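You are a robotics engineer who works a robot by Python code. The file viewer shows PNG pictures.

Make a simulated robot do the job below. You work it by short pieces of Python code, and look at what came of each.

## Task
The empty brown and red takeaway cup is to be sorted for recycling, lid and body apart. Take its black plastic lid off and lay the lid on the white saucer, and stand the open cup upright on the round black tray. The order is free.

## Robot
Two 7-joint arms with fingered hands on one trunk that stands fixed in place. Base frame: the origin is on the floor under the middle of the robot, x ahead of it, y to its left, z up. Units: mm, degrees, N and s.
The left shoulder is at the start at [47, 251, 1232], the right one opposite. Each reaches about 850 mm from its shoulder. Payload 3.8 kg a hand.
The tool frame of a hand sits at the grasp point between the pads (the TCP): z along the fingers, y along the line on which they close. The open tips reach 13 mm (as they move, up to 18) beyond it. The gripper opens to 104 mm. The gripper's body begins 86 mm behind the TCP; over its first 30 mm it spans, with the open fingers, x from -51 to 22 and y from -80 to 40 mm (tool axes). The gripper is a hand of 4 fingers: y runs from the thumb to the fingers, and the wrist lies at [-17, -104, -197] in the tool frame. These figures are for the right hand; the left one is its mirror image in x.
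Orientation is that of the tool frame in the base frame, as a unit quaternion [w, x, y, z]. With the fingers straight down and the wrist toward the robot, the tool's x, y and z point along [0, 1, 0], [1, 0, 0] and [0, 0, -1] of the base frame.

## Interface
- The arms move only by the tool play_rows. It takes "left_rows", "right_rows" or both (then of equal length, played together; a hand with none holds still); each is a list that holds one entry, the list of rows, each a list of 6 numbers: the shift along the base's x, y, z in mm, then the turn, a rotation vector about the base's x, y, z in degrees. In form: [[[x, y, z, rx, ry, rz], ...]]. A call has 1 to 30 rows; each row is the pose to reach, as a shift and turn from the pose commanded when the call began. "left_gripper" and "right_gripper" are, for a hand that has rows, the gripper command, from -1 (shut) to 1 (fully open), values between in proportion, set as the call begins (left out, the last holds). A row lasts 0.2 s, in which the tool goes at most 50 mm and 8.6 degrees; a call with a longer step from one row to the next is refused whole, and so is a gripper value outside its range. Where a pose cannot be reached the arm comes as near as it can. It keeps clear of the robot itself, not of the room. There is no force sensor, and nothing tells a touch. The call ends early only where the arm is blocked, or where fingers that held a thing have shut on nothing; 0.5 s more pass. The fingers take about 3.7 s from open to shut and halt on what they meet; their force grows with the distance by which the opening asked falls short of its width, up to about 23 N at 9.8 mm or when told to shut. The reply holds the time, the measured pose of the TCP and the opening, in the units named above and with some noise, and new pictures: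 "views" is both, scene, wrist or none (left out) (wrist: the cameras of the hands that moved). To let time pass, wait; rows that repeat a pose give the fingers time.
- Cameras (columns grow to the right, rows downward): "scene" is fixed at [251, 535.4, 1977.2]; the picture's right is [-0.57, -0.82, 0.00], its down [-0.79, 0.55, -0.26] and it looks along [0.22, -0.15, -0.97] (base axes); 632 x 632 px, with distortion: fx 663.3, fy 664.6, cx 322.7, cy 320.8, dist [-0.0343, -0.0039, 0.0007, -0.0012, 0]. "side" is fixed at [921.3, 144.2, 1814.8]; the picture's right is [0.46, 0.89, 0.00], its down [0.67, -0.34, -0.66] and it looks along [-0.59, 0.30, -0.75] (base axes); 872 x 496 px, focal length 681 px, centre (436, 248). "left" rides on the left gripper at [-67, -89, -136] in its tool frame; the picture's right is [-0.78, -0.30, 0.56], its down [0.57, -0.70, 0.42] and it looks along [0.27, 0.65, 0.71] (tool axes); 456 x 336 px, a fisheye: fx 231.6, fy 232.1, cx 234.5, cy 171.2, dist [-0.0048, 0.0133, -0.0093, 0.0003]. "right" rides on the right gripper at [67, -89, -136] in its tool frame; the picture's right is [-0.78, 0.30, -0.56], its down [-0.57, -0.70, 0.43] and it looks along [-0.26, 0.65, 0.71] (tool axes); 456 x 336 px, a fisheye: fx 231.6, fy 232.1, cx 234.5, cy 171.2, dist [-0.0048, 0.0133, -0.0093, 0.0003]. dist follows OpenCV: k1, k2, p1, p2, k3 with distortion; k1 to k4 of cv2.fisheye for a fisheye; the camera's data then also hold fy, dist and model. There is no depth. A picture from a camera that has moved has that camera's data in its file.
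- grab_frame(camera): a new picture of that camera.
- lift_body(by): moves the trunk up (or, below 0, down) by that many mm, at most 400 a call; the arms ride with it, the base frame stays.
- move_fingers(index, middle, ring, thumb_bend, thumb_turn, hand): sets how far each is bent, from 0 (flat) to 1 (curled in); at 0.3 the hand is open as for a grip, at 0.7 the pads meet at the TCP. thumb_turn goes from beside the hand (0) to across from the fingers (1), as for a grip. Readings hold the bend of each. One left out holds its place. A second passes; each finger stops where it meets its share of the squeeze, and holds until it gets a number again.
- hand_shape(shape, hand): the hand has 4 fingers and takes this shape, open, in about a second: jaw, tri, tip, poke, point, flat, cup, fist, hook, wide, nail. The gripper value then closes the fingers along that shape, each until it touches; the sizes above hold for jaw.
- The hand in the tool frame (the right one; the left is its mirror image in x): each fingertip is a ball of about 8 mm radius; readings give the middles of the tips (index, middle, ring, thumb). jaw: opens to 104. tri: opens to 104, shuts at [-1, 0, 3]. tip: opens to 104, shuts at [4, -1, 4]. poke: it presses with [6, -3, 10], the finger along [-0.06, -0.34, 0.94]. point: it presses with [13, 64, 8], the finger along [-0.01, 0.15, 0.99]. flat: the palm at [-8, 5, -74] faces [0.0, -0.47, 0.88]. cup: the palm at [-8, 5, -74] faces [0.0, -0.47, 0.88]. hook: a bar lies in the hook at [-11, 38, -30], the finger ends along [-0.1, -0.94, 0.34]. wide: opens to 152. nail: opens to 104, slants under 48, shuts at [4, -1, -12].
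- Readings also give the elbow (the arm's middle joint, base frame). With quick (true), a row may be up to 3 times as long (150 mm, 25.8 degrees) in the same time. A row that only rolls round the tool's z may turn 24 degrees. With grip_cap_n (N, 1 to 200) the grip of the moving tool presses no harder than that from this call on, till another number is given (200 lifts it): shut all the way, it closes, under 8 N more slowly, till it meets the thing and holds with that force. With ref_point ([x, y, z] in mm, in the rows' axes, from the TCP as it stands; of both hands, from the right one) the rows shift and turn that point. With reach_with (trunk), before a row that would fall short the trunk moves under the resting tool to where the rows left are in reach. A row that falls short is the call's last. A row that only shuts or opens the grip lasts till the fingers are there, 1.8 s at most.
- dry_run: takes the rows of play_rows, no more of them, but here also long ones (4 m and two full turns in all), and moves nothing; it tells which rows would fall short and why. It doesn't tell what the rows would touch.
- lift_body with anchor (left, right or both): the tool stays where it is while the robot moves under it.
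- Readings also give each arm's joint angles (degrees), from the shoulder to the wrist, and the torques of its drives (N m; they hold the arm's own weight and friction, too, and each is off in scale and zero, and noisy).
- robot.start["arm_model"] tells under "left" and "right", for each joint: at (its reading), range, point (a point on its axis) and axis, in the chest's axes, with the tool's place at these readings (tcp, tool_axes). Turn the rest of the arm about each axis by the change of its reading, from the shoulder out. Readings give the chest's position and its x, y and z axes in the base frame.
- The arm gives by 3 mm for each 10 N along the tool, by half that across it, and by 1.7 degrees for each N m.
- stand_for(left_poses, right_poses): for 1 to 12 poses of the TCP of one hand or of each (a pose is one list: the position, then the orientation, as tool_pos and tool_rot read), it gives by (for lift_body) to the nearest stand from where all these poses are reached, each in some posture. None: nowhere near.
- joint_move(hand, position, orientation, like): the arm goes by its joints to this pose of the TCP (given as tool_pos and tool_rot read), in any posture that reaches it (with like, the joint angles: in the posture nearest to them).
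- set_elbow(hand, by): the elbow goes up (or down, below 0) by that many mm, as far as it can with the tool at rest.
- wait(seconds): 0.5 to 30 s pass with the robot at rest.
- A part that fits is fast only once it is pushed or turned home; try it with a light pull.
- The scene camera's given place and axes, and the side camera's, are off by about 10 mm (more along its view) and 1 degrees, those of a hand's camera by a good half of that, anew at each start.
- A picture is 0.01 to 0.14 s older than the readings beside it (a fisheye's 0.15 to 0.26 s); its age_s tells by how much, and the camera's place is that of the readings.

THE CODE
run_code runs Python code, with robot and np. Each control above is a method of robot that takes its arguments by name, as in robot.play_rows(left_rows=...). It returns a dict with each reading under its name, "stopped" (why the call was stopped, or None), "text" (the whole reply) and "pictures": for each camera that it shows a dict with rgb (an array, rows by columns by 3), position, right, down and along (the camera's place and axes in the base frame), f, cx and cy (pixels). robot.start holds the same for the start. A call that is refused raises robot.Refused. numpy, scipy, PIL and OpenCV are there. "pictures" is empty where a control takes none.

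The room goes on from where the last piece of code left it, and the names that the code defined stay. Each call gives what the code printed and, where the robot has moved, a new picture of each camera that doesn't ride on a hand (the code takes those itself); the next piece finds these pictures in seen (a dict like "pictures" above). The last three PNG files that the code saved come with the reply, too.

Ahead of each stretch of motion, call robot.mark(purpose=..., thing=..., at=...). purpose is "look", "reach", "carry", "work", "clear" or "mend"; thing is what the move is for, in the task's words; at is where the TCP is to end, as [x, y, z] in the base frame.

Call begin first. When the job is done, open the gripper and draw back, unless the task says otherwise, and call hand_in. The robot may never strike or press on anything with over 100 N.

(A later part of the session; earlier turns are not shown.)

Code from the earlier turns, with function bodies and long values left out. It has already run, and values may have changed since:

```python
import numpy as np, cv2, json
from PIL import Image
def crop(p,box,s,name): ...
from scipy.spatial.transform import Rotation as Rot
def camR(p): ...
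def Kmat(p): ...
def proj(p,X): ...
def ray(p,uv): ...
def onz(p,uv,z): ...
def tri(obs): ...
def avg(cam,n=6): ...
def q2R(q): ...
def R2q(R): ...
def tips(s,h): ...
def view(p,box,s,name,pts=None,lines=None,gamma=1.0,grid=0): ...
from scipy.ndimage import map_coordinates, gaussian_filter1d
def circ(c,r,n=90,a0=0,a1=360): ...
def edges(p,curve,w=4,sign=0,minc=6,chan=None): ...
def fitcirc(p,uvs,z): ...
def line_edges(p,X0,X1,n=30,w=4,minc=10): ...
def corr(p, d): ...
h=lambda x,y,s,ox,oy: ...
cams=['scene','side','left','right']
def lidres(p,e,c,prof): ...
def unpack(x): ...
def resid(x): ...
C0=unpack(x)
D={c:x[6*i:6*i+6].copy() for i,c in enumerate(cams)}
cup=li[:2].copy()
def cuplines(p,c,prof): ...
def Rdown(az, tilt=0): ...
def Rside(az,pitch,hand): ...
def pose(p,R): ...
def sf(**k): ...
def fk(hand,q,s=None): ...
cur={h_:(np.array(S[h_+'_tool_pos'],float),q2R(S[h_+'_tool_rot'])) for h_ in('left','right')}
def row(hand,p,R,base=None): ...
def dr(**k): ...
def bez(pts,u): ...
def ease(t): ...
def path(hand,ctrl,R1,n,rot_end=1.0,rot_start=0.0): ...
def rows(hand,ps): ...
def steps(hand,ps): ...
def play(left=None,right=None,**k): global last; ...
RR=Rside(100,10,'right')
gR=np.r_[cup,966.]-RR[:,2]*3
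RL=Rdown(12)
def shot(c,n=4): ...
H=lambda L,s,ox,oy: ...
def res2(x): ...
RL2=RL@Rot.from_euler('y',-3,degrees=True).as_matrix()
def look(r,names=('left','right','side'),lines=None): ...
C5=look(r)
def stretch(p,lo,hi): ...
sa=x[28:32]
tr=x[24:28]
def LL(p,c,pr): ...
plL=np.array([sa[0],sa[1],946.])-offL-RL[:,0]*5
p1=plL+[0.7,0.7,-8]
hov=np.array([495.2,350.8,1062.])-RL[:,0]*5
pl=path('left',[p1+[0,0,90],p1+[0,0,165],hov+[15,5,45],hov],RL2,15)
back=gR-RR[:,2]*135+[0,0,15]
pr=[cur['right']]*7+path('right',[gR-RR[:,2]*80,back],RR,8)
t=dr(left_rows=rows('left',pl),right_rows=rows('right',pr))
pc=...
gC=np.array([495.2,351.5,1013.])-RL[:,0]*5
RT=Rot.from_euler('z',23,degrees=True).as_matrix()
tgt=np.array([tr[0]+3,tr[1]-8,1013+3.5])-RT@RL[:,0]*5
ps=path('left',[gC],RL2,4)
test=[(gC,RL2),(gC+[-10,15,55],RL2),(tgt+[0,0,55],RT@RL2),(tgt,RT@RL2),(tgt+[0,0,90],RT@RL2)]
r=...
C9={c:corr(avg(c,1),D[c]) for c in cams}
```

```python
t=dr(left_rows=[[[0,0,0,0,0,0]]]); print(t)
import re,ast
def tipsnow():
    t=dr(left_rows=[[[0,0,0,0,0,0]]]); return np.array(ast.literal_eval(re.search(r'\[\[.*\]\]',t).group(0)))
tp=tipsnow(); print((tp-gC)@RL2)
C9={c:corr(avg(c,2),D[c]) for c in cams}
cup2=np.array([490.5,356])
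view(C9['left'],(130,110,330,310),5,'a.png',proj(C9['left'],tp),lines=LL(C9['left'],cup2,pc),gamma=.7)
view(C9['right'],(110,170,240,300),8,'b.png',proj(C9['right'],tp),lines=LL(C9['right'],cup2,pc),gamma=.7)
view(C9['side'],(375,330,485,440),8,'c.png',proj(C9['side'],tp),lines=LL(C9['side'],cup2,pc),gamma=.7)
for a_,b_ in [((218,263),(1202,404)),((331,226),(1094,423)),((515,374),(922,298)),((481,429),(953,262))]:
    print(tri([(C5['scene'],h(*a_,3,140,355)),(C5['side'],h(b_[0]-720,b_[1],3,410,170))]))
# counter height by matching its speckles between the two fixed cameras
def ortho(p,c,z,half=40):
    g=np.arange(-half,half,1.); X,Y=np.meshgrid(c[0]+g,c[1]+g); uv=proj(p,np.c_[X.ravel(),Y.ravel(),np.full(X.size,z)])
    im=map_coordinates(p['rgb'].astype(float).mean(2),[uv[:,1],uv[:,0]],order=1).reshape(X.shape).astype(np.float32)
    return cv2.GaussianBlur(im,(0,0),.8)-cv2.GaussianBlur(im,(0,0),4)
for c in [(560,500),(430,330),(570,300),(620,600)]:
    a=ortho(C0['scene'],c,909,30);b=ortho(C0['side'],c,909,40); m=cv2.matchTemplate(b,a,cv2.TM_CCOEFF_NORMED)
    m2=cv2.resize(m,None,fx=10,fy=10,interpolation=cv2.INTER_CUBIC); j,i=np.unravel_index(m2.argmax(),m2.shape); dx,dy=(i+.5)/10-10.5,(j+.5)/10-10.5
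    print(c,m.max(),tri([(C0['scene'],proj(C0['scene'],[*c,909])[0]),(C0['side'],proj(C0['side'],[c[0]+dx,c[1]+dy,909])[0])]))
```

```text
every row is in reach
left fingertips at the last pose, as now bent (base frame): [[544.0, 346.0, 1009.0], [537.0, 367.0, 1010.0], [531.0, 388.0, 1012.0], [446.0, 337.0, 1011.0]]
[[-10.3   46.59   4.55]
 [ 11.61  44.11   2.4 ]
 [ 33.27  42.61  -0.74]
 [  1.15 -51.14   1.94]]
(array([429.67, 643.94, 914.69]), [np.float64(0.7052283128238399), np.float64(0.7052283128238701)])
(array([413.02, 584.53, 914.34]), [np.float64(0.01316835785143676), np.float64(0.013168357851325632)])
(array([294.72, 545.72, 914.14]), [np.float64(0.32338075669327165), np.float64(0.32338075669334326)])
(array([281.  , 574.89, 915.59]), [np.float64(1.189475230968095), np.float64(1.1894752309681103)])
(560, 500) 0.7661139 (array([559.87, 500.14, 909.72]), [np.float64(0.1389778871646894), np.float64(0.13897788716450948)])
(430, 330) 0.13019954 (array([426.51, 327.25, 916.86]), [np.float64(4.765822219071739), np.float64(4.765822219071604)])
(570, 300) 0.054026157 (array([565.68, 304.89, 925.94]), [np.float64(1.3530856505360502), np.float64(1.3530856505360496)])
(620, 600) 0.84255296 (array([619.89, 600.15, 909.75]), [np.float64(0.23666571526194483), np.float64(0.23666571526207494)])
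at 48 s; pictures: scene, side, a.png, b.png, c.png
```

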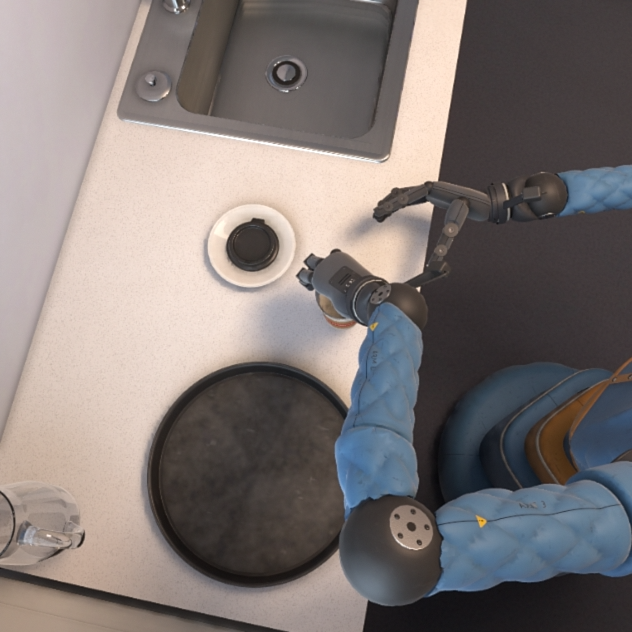

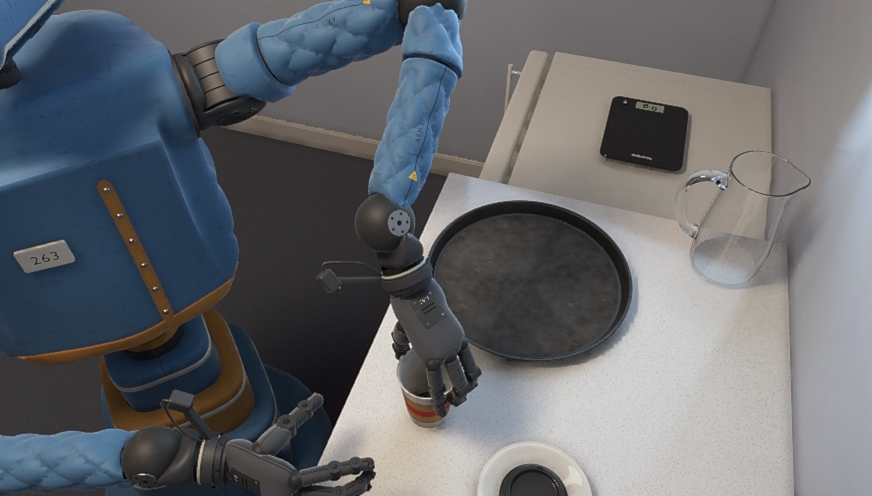

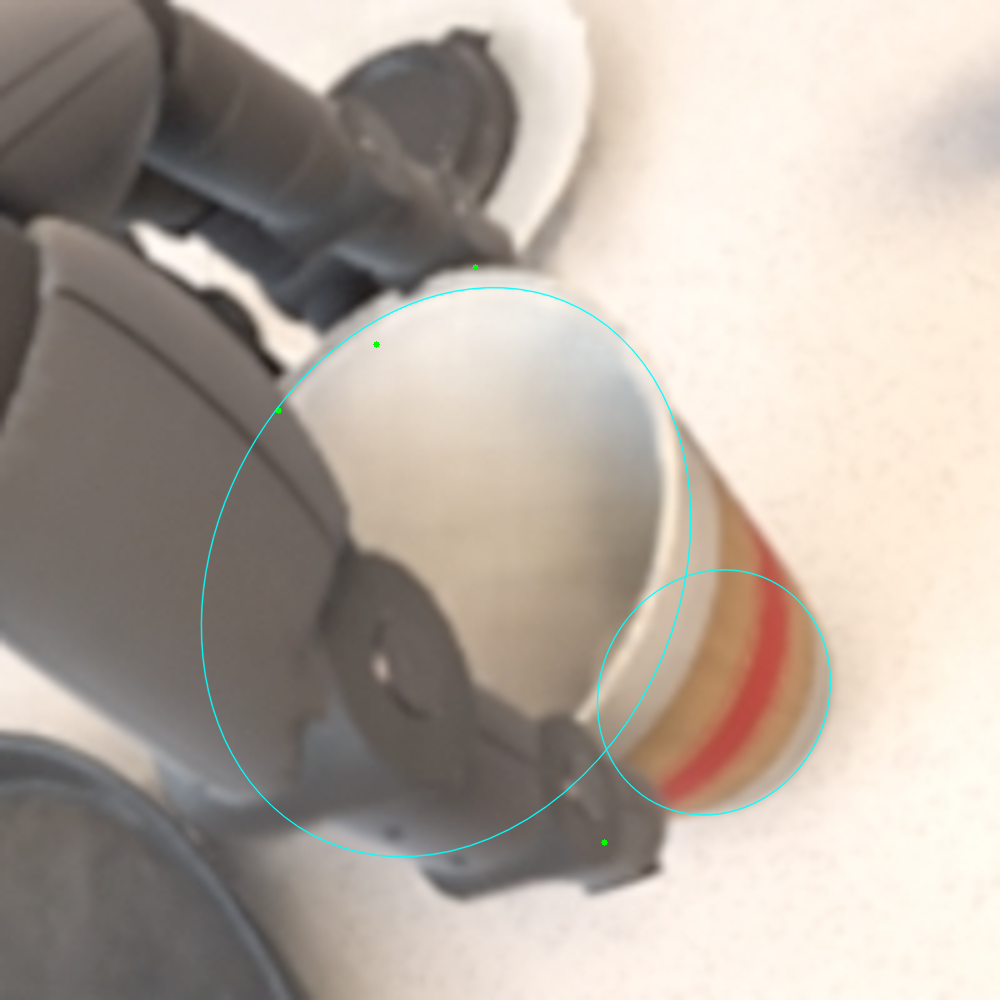

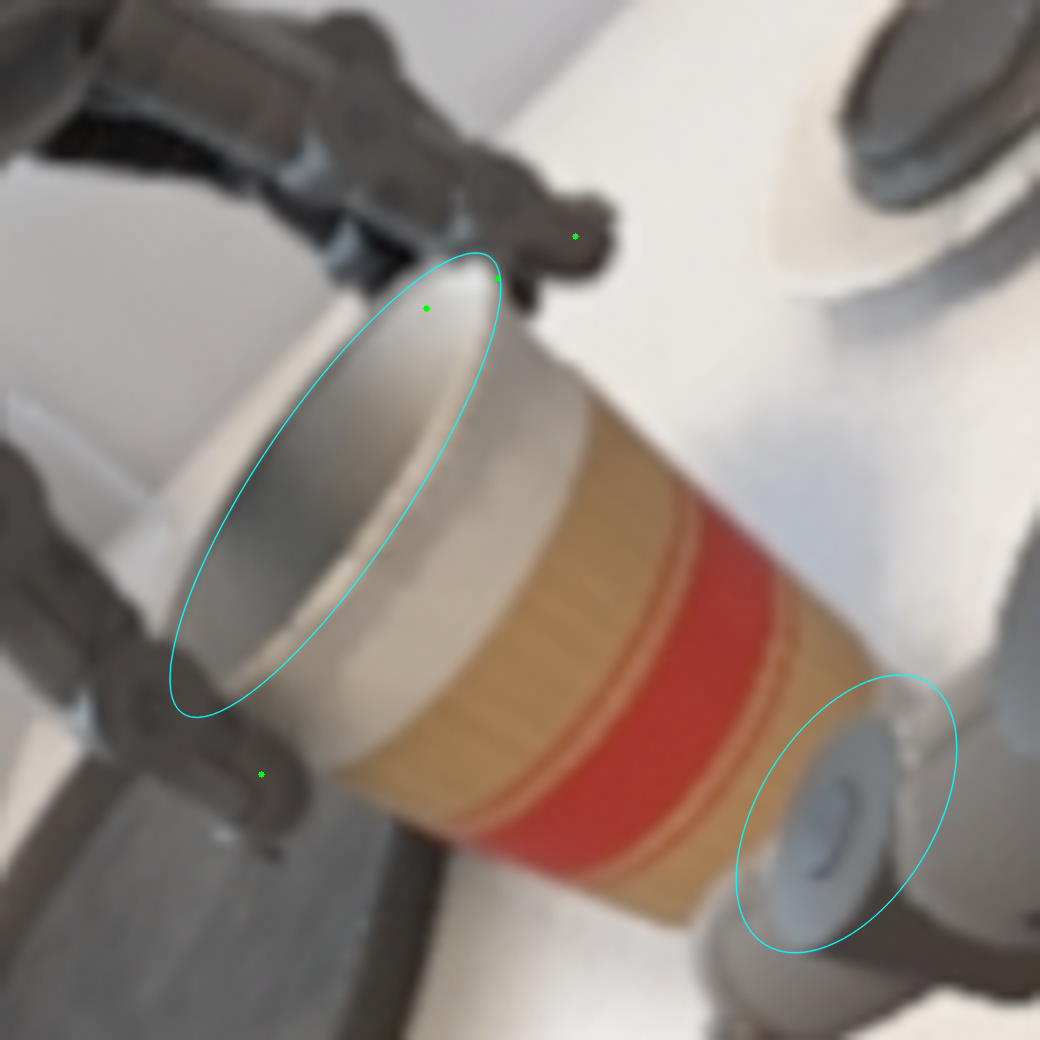

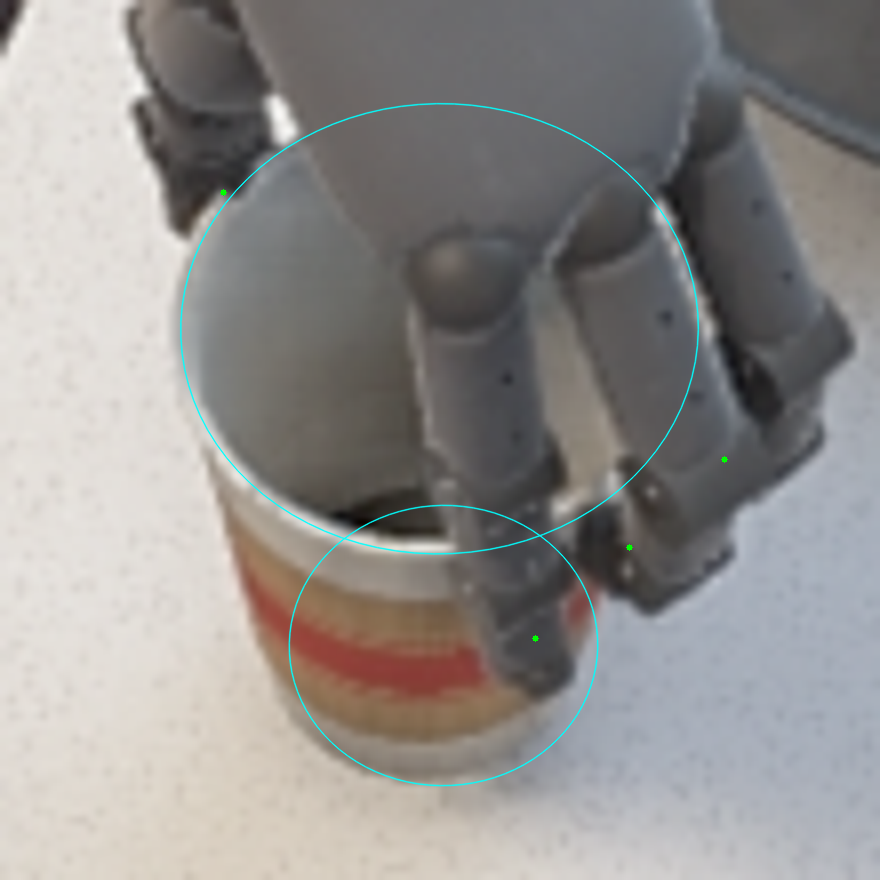

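```python
tgt=np.array([tr[0]+5,tr[1]-5,1013+4.5])-RT@RL[:,0]*5
hv=tgt+[0,0,9]
ps=path('left',[gC+[0,0,60],gC+[0,0,85],hv+[0,0,70],hv+[0,0,35],hv],RT@RL2,15,rot_start=.1,rot_end=.9)
print(steps('left',ps)); print(np.array([p for p,_ in ps]))
t=dr(left_rows=rows('left',ps+[(tgt-[0,0,3],RT@RL2)])); print(t)
if t.startswith('every row'):
    robot.mark(purpose='carry',thing='open cup',at=[float(v) for v in tgt])
    r=play(left=ps); S10=r
    C10={c:corr(avg(c,1),D[c]) for c in cams[:3]}
    cup3=(hv+RT@(np.array([491,354,1013])-gC))[:2]; pc3=[(42.7,1022+13.5),(28,911+13.5)]
    view(C10['left'],(130,110,330,310),5,'a.png',lines=LL(C10['left'],cup3,pc3),gamma=.7)
    view(C10['scene'],(200,415,310,525),8,'b.png',lines=LL(C10['scene'],cup3,pc3),gamma=.7)
    view(C10['side'],(480,195,600,315),8,'c.png',lines=LL(C10['side'],cup3,pc3),gamma=.7)
```

```text
(np.float64(32.11497200933649), np.float64(2.630425347222229))
[[ 496.2   346.69 1022.2 ]
 [ 495.37  348.23 1037.35]
 [ 490.8   356.73 1055.07]
 [ 481.05  374.87 1068.28]
 [ 468.42  398.39 1076.27]
 [ 454.27  424.72 1080.82]
 [ 439.32  452.54 1082.86]
 [ 424.12  480.83 1082.82]
 [ 409.17  508.65 1080.87]
 [ 394.98  535.07 1076.99]
 [ 382.08  559.07 1070.96]
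 [ 371.21  579.31 1062.2 ]
 [ 363.66  593.37 1049.71]
 [ 361.02  598.27 1035.68]
 [ 360.84  598.61 1026.5 ]]
every row is in reach
left fingertips at the last pose, as now bent (base frame): [[405.0, 617.0, 1011.0], [390.0, 633.0, 1011.0], [376.0, 651.0, 1013.0], [319.0, 570.0, 1012.0]]
time: 53.5
left_tool_pos: [360.5, 598.7, 1028.6]
left_tool_rot: [0.022, 0.462, 0.887, -0.014]
left_grip_width: 85.8
left_shape: jaw
left_bend: [0.36, 0.42, 0.43, 0.37, 0.99]
left_fingertips: [[-11.5, 48.3, 6.6], [11.1, 44.8, 4.0], [33.4, 42.7, 1.0], [-0.2, -49.7, 3.0]]
left_joint angles: [33.4, 120.4, -54.0, 117.5, 69.6, -34.0, 64.2]
left_joint torques: [4.87, 12.26, 7.91, -3.65, -0.14, 0.57, -0.01]
left_elbow: [-4.6, 541.1, 1362.1]
right_tool_pos: [515.9, 218.5, 1006.8]
right_tool_rot: [-0.493, 0.493, 0.586, 0.414]
right_grip_width: 96.6
right_shape: jaw
right_bend: [0.31, 0.3, 0.3, 0.34, 0.98]
right_fingertips: [[12.0, 57.3, 2.9], [-10.5, 59.4, 4.1], [-35.0, 60.3, 1.2], [-0.1, -60.1, 0.1]]
right_joint angles: [52.4, 5.7, -69.6, 79.4, -142.4, 12.1, -87.3]
right_joint torques: [15.08, -4.16, 5.73, 5.05, -0.18, -1.14, -0.05]
right_elbow: [297.6, -255.8, 1021.9]
left joints allow a turn about the tool's z of: [10.0, -80.0]
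trunk travel left (down, up): [-383.0, 373.0]
chest position: [30.5, 1.6, 1231.6]
chest axes: [[0.9972, -0.0001, -0.0745], [-0.0001, 1.0, -0.0019], [0.0745, 0.0019, 0.9972]]
stopped None
left err [-0.34  0.09  2.1 ] [-0.13  0.23 -0.03]
right err [-2.61  0.03  1.84] [ 0.09  0.07 -0.1 ]
at 55 s; pictures: scene, side, a.png, b.png, c.png
```

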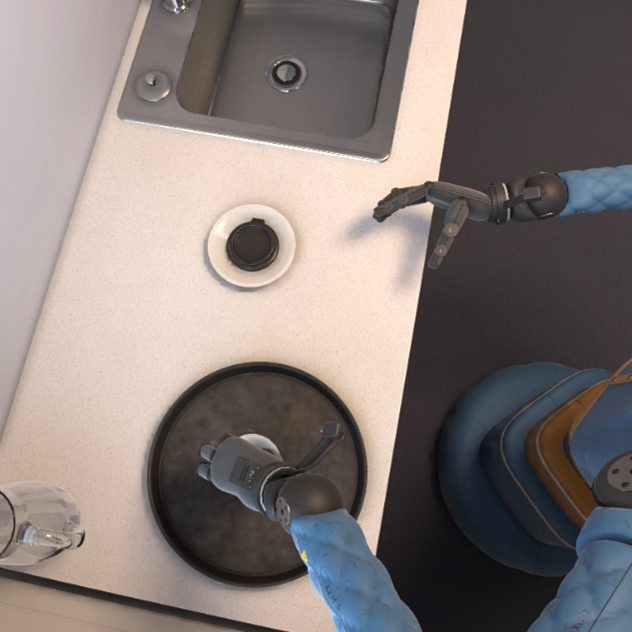

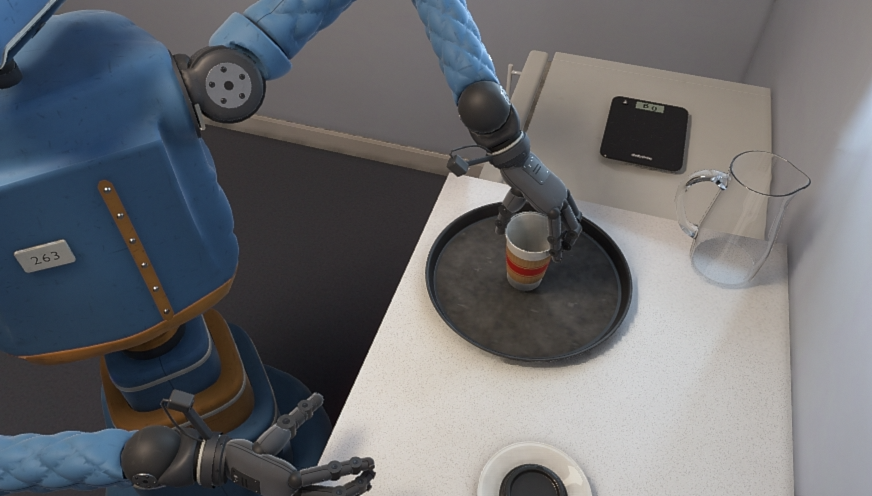

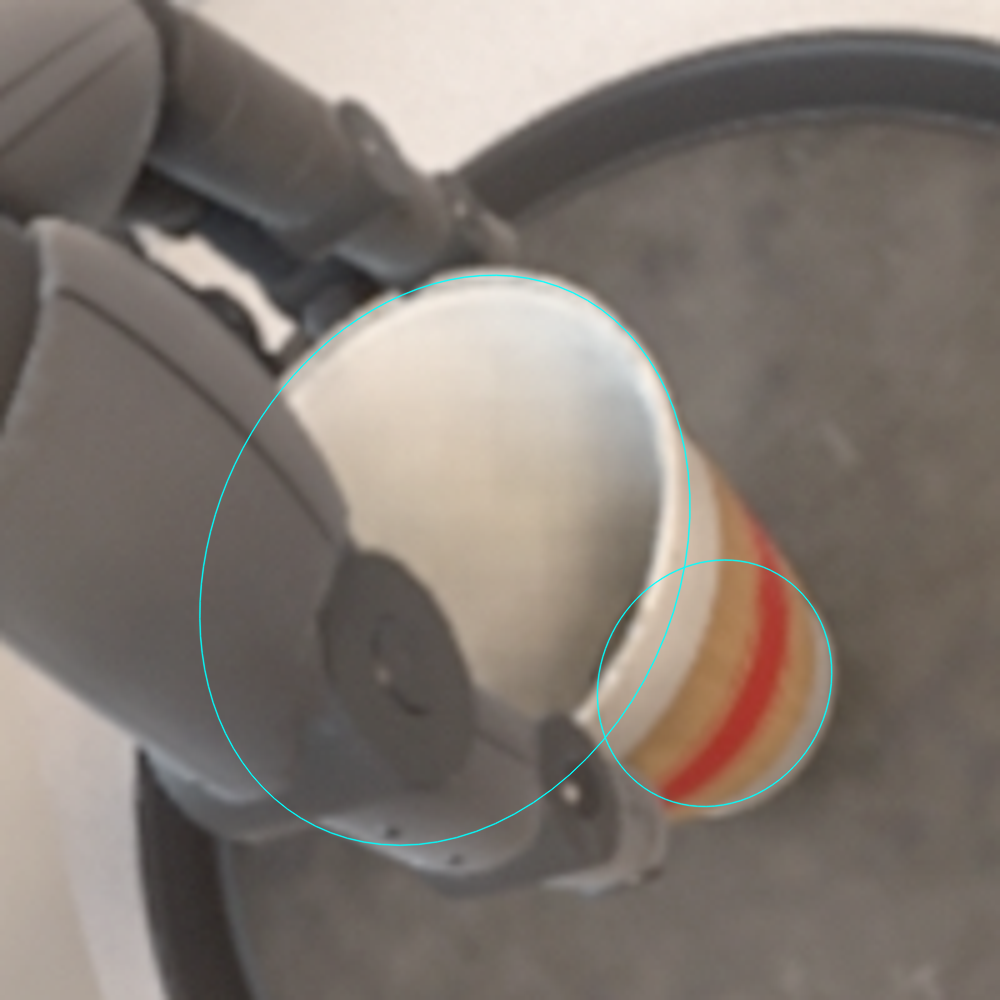

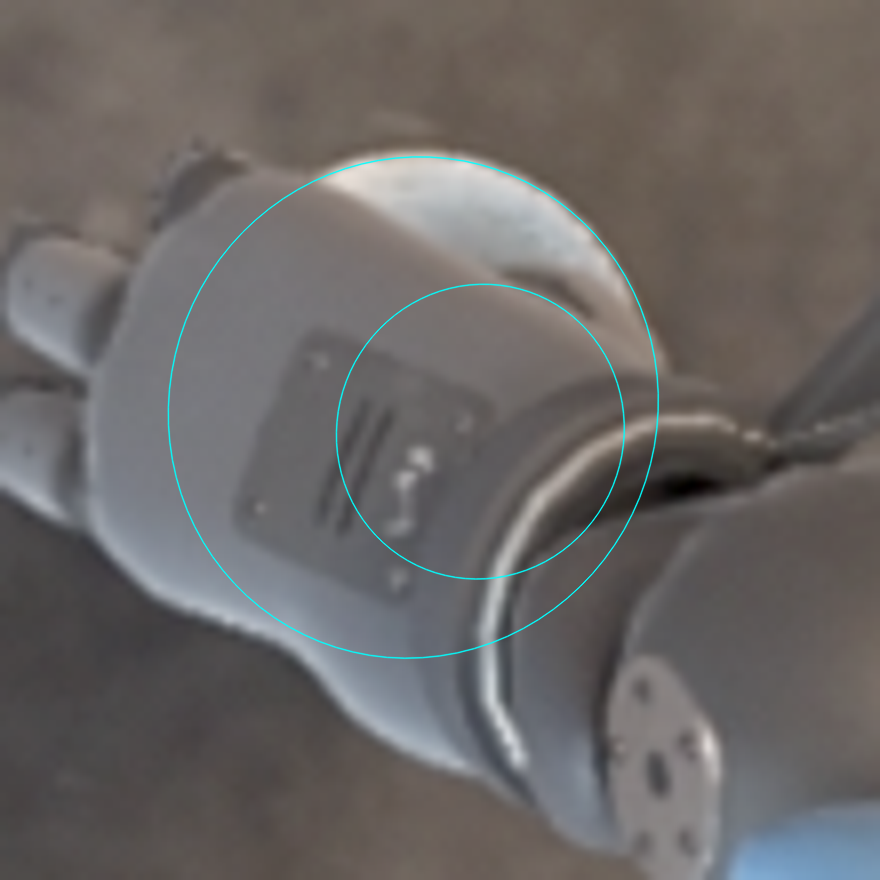

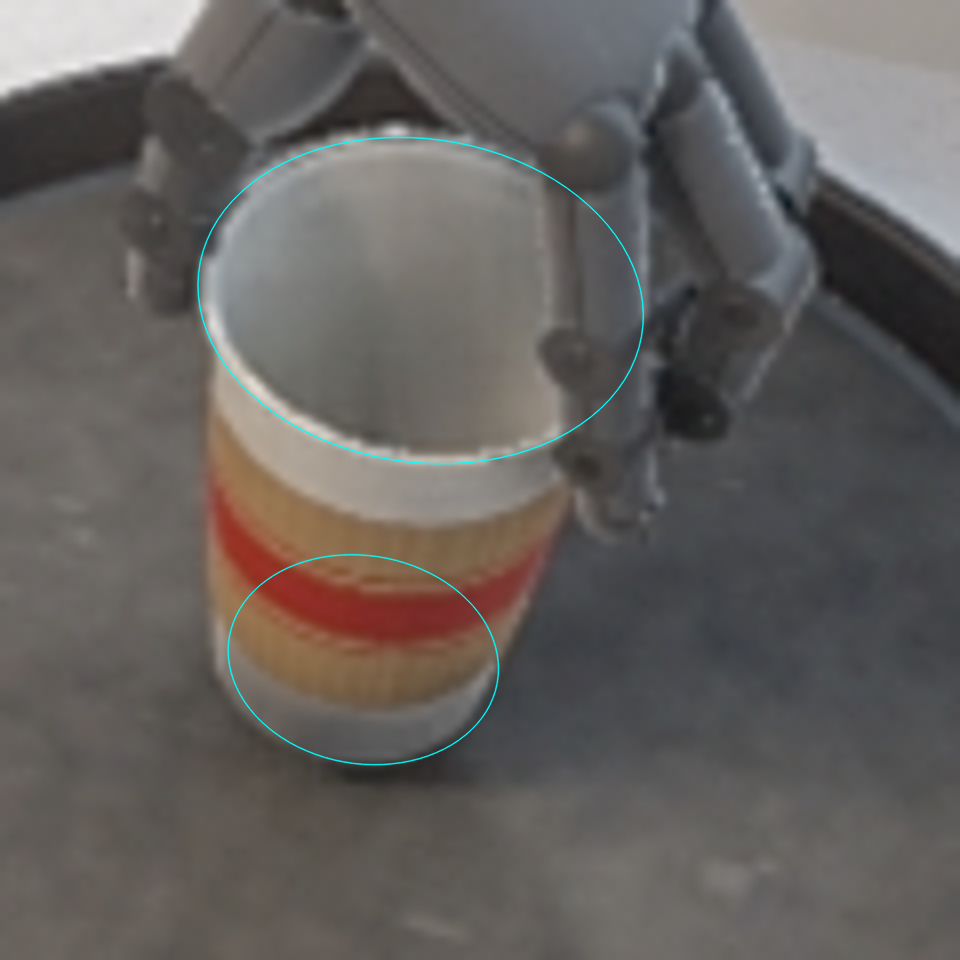

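```python
RF=RT@RL2; fin=hv-[0,0,10.5]
robot.mark(purpose='carry',thing='open cup',at=[float(v) for v in fin])
r=play(left=[(hv-[0,0,4.5],RF),(hv-[0,0,8.5],RF),(fin,RF)])
robot.mark(purpose='clear',thing='open cup',at=[float(v) for v in fin+[0,0,110]])
r=play(left=[cur['left']],left_gripper=1.0); S11=r
C11={c:corr(avg(c,1),D[c]) for c in ('left','side')}
pc3=[(42.7,1026),(28,914.5)]
view(C11['left'],(130,110,330,310),5,'a.png',lines=LL(C11['left'],cup3,pc3),gamma=.7)
view(C11['side'],(480,195,600,315),8,'c.png',lines=LL(C11['side'],cup3,pc3),gamma=.7)
```

```text
time: 57.0
left_tool_pos: [359.7, 599.0, 1017.6]
left_tool_rot: [0.021, 0.462, 0.887, -0.012]
left_grip_width: 86.2
left_shape: jaw
left_bend: [0.36, 0.42, 0.43, 0.37, 0.98]
left_fingertips: [[-11.5, 48.3, 6.6], [11.1, 44.8, 4.0], [33.4, 42.7, 1.0], [-0.2, -49.7, 3.0]]
left_joint angles: [33.5, 119.4, -55.3, 117.5, 66.8, -33.6, 66.1]
left_joint torques: [3.5, 10.82, 7.25, -4.0, -0.17, 0.38, -0.04]
left_elbow: [-7.8, 542.7, 1357.9]
right_tool_pos: [515.7, 218.1, 1006.9]
right_tool_rot: [-0.493, 0.493, 0.586, 0.414]
right_grip_width: 96.6
right_shape: jaw
right_bend: [0.31, 0.3, 0.3, 0.34, 0.98]
right_fingertips: [[12.0, 57.3, 2.9], [-10.5, 59.4, 4.1], [-35.0, 60.3, 1.2], [-0.1, -60.1, 0.1]]
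right_joint angles: [52.4, 5.7, -69.6, 79.4, -142.3, 12.0, -87.3]
right_joint torques: [15.55, -4.73, 5.54, 4.96, -0.19, -1.11, -0.09]
right_elbow: [297.6, -255.8, 1021.9]
left joints allow a turn about the tool's z of: [10.0, -80.0]
trunk travel left (down, up): [-383.0, 373.0]
chest position: [30.1, 1.1, 1231.7]
chest axes: [[0.9972, -0.0001, -0.0741], [0.0, 1.0, -0.0015], [0.0741, 0.0015, 0.9972]]
stopped None
left err [-1.14  0.39  1.6 ] [ 0.13  0.22 -0.03]
right err [-2.81 -0.37  1.94] [ 0.09  0.07 -0.1 ]
time: 58.8
left_tool_pos: [360.0, 598.3, 1017.2]
left_tool_rot: [0.021, 0.461, 0.887, -0.013]
left_grip_width: 102.8
left_shape: jaw
left_bend: [0.32, 0.3, 0.3, 0.3, 0.98]
left_fingertips: [[-12.3, 55.6, 4.1], [11.2, 59.8, 3.6], [34.8, 59.1, 1.2], [0.2, -60.1, 0.8]]
left_joint angles: [33.5, 119.3, -55.3, 117.5, 66.8, -33.7, 66.2]
left_joint torques: [4.6, 12.26, 7.73, -3.95, -0.2, 0.6, -0.03]
left_elbow: [-6.6, 545.6, 1358.9]
right_tool_pos: [515.8, 218.4, 1006.7]
right_tool_rot: [-0.493, 0.493, 0.586, 0.414]
right_grip_width: 96.6
right_shape: jaw
right_bend: [0.31, 0.3, 0.3, 0.34, 0.98]
right_fingertips: [[12.0, 57.3, 2.9], [-10.5, 59.4, 4.1], [-35.0, 60.3, 1.2], [-0.1, -60.1, 0.1]]
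right_joint angles: [52.4, 5.7, -69.6, 79.4, -142.3, 12.1, -87.3]
right_joint torques: [15.76, -4.41, 5.53, 4.87, -0.14, -1.14, -0.14]
right_elbow: [297.6, -255.8, 1021.9]
left joints allow a turn about the tool's z of: [10.0, -80.0]
trunk travel left (down, up): [-383.0, 373.0]
chest position: [30.4, 1.5, 1231.6]
chest axes: [[0.9972, -0.0001, -0.0744], [0.0, 1.0, -0.0018], [0.0744, 0.0018, 0.9972]]
stopped None
left err [-0.84 -0.31  1.2 ] [0.02 0.28 0.07]
right err [-2.71 -0.07  1.74] [ 0.09  0.07 -0.1 ]
at 60 s; pictures: scene, side, a.png, c.png
```

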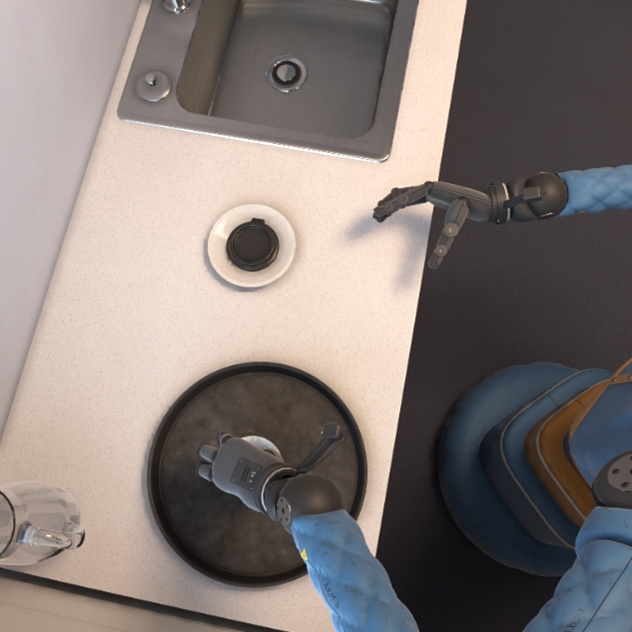

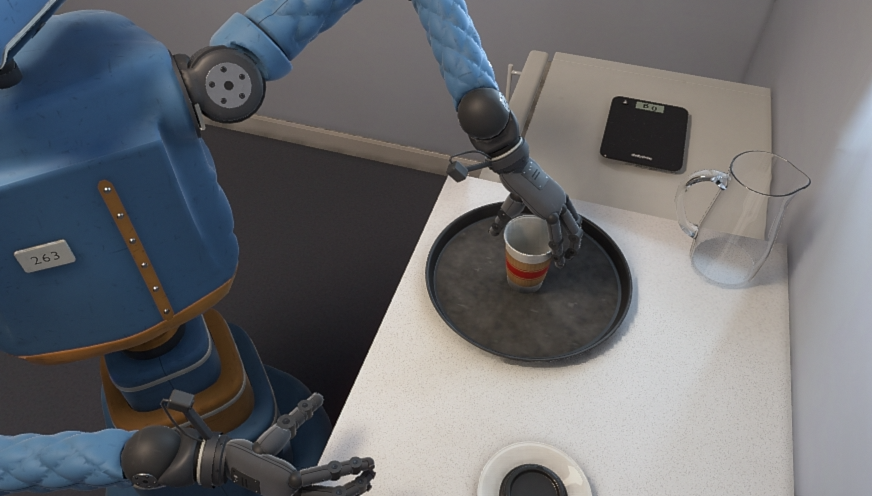

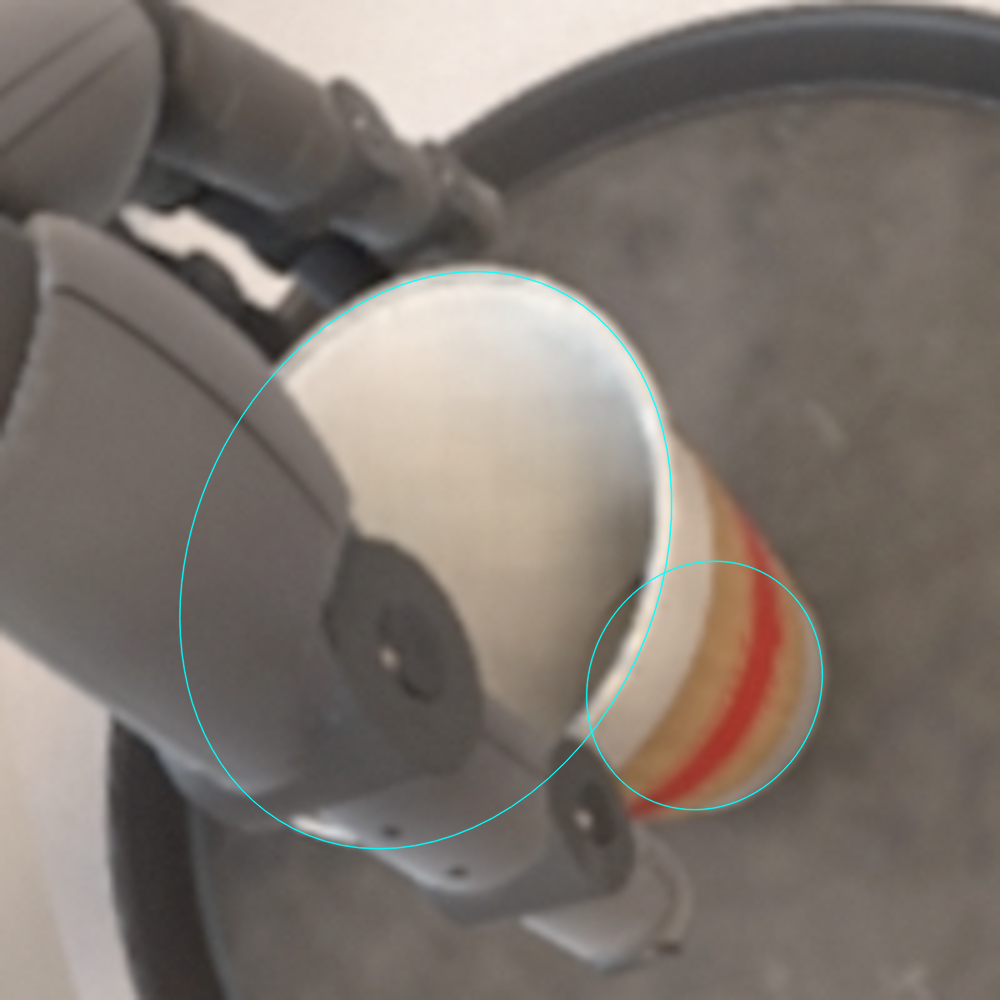

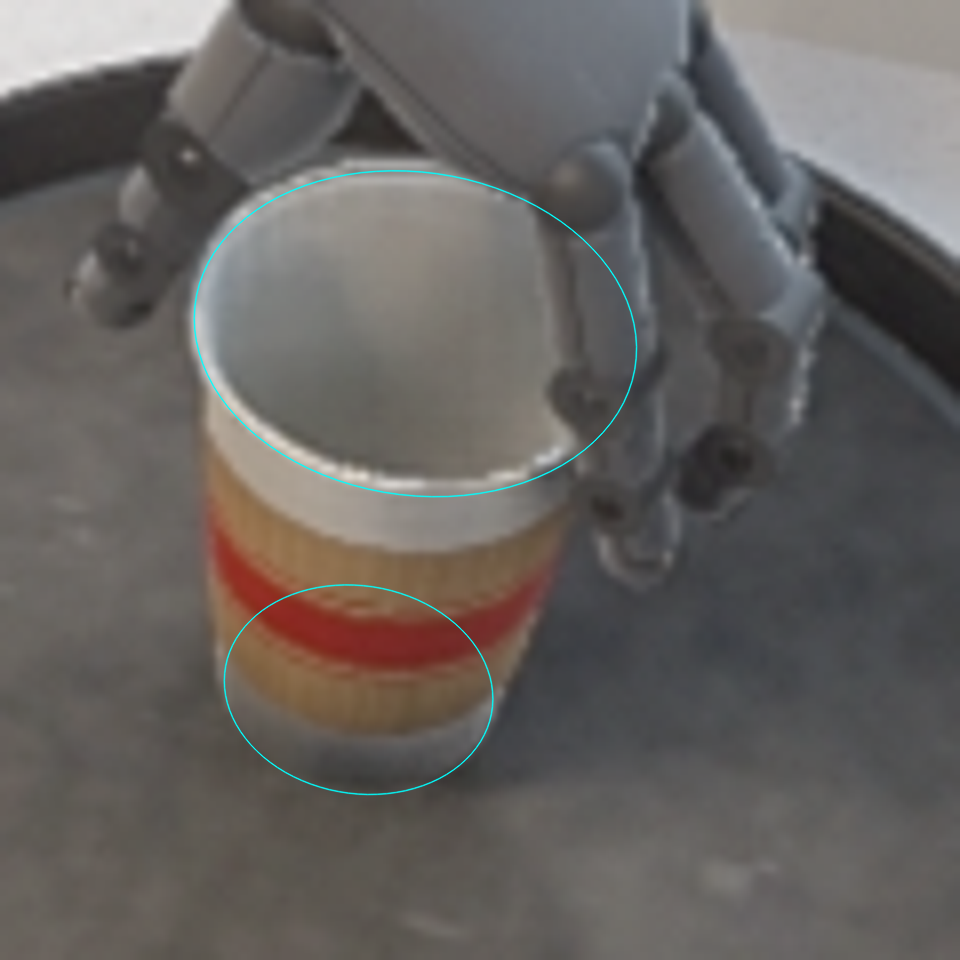

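```python
up=fin+[5,-45,125]
ps=path('left',[fin+[0,0,70],fin+[0,0,105],up],RF,7)
t=dr(left_rows=rows('left',ps)); print(t)
if t.startswith('every row'):
    robot.mark(purpose='clear',thing='open cup',at=[float(v) for v in up])
    r=play(left=ps)
C12={c:corr(avg(c,2),D[c]) for c in cams}
view(C12['left'],(0,0,456,336),2,'a.png')
a=view(C12['scene'],(195,190,315,310),5,None,lines=LL(C12['scene'],sa,[(74.4,930.3)]))
b=view(C12['side'],(470,195,590,315),5,None)
Image.fromarray(np.hstack([a,b])).save('b.png')
view(C12['right'],(60,100,300,320),4,'c.png')
```

```text
every row is in reach
left fingertips at the last pose, as now bent (base frame): [[416.0, 575.0, 1139.0], [408.0, 597.0, 1138.0], [393.0, 617.0, 1140.0], [315.0, 520.0, 1141.0]]
time: 64.4
left_tool_pos: [363.8, 554.3, 1141.8]
left_tool_rot: [0.021, 0.462, 0.887, -0.012]
left_grip_width: 102.8
left_shape: jaw
left_bend: [0.33, 0.3, 0.3, 0.3, 0.98]
left_fingertips: [[-11.7, 54.6, 3.4], [11.2, 59.8, 3.6], [34.8, 59.1, 1.2], [0.2, -60.1, 0.8]]
left_joint angles: [33.7, 130.2, -36.9, 121.3, 90.6, -45.1, 55.8]
left_joint torques: [4.31, 9.98, 7.26, -5.58, -0.17, 0.74, -0.04]
left_elbow: [-28.7, 509.7, 1415.0]
right_tool_pos: [515.9, 218.5, 1006.6]
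right_tool_rot: [-0.493, 0.493, 0.586, 0.414]
right_grip_width: 96.6
right_shape: jaw
right_bend: [0.31, 0.3, 0.3, 0.34, 0.98]
right_fingertips: [[12.0, 57.3, 2.9], [-10.5, 59.4, 4.1], [-35.0, 60.3, 1.2], [-0.1, -60.1, 0.1]]
right_joint angles: [52.4, 5.6, -69.7, 79.2, -142.3, 11.9, -87.3]
right_joint torques: [15.13, -4.8, 5.95, 4.72, -0.16, -1.0, -0.04]
right_elbow: [295.3, -256.7, 1022.9]
left joints allow a turn about the tool's z of: [120.0, -160.0]
trunk travel left (down, up): [-383.0, 373.0]
chest position: [30.6, 2.4, 1233.5]
chest axes: [[0.9973, -0.0001, -0.0739], [0.0, 1.0, -0.0017], [0.0739, 0.0017, 0.9973]]
stopped None
left err [-2.04  0.69  0.8 ] [ 0.13  0.22 -0.03]
right err [-2.61  0.03  1.64] [ 0.09  0.07 -0.1 ]
at 69 s; pictures: scene, side, a.png, b.png, c.png
```

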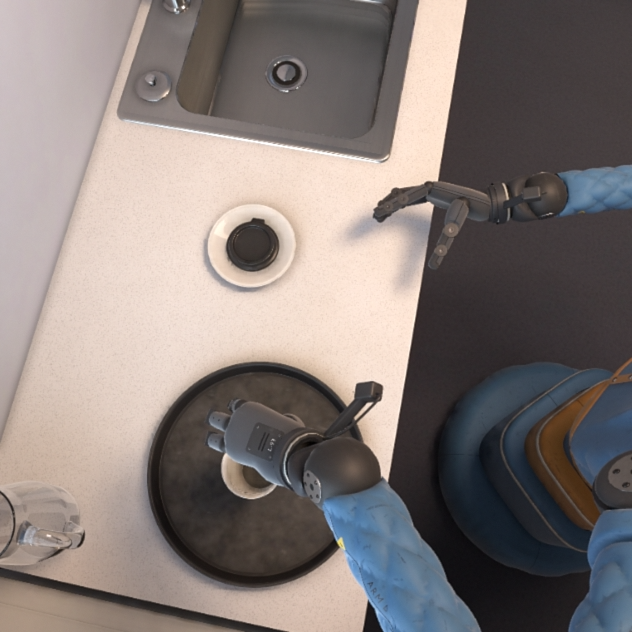

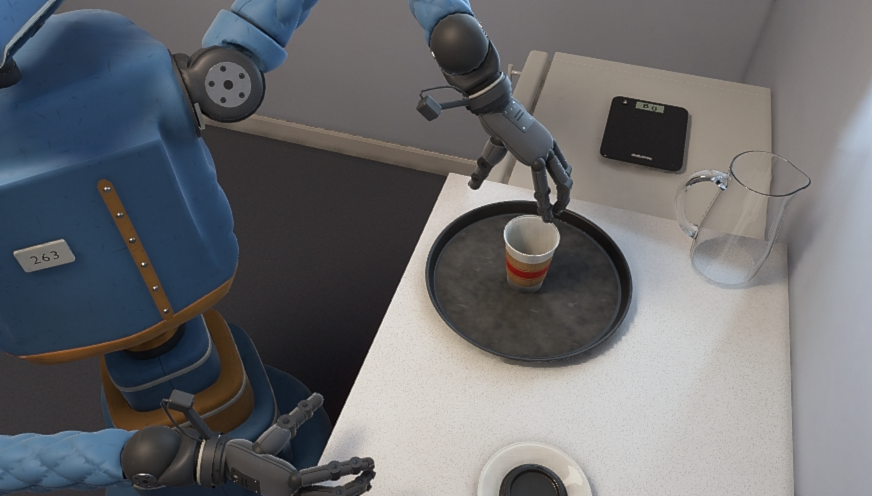

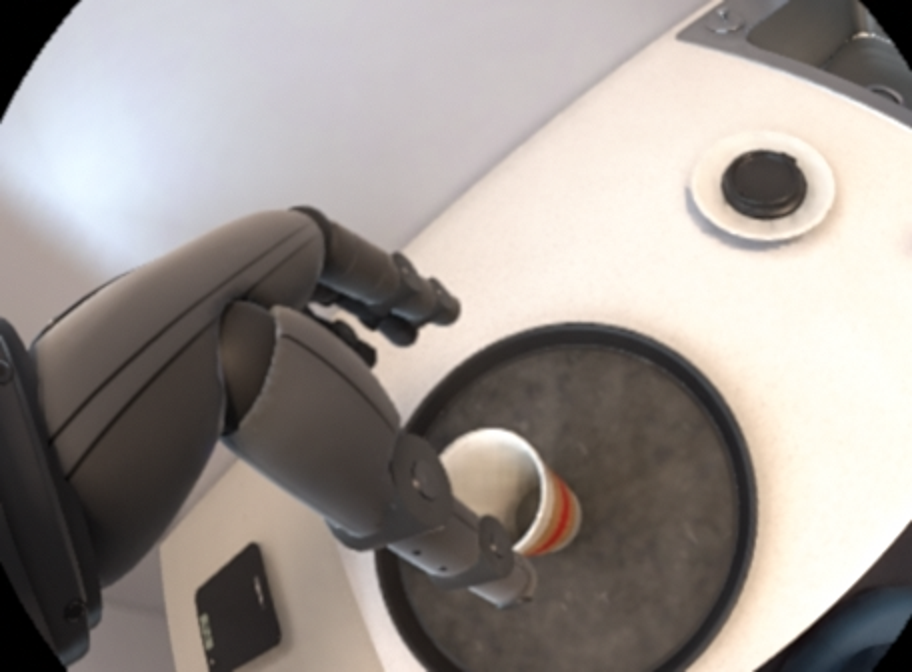

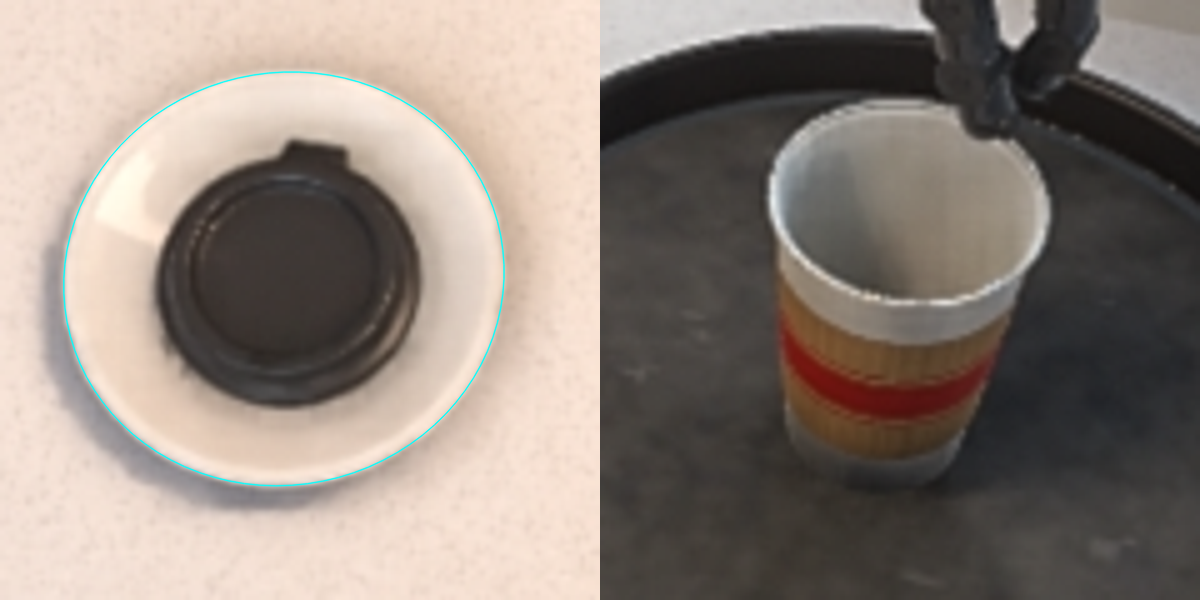

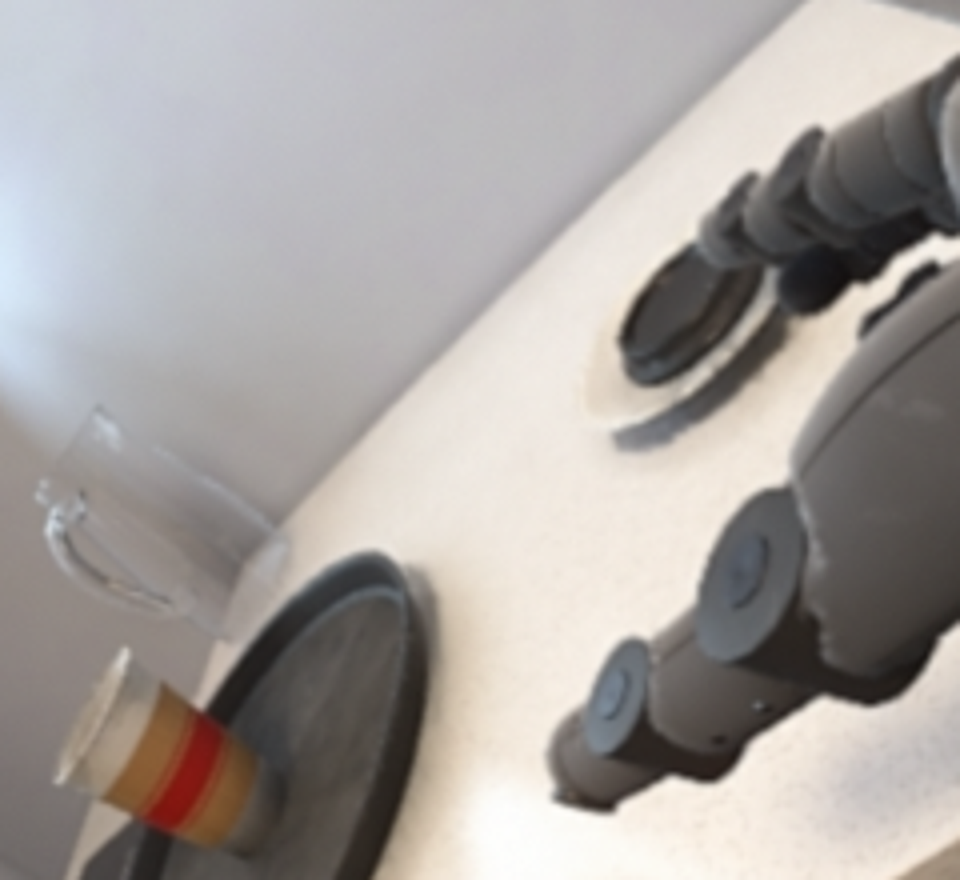

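Request:
hand_in()

```text
Handed in.
```

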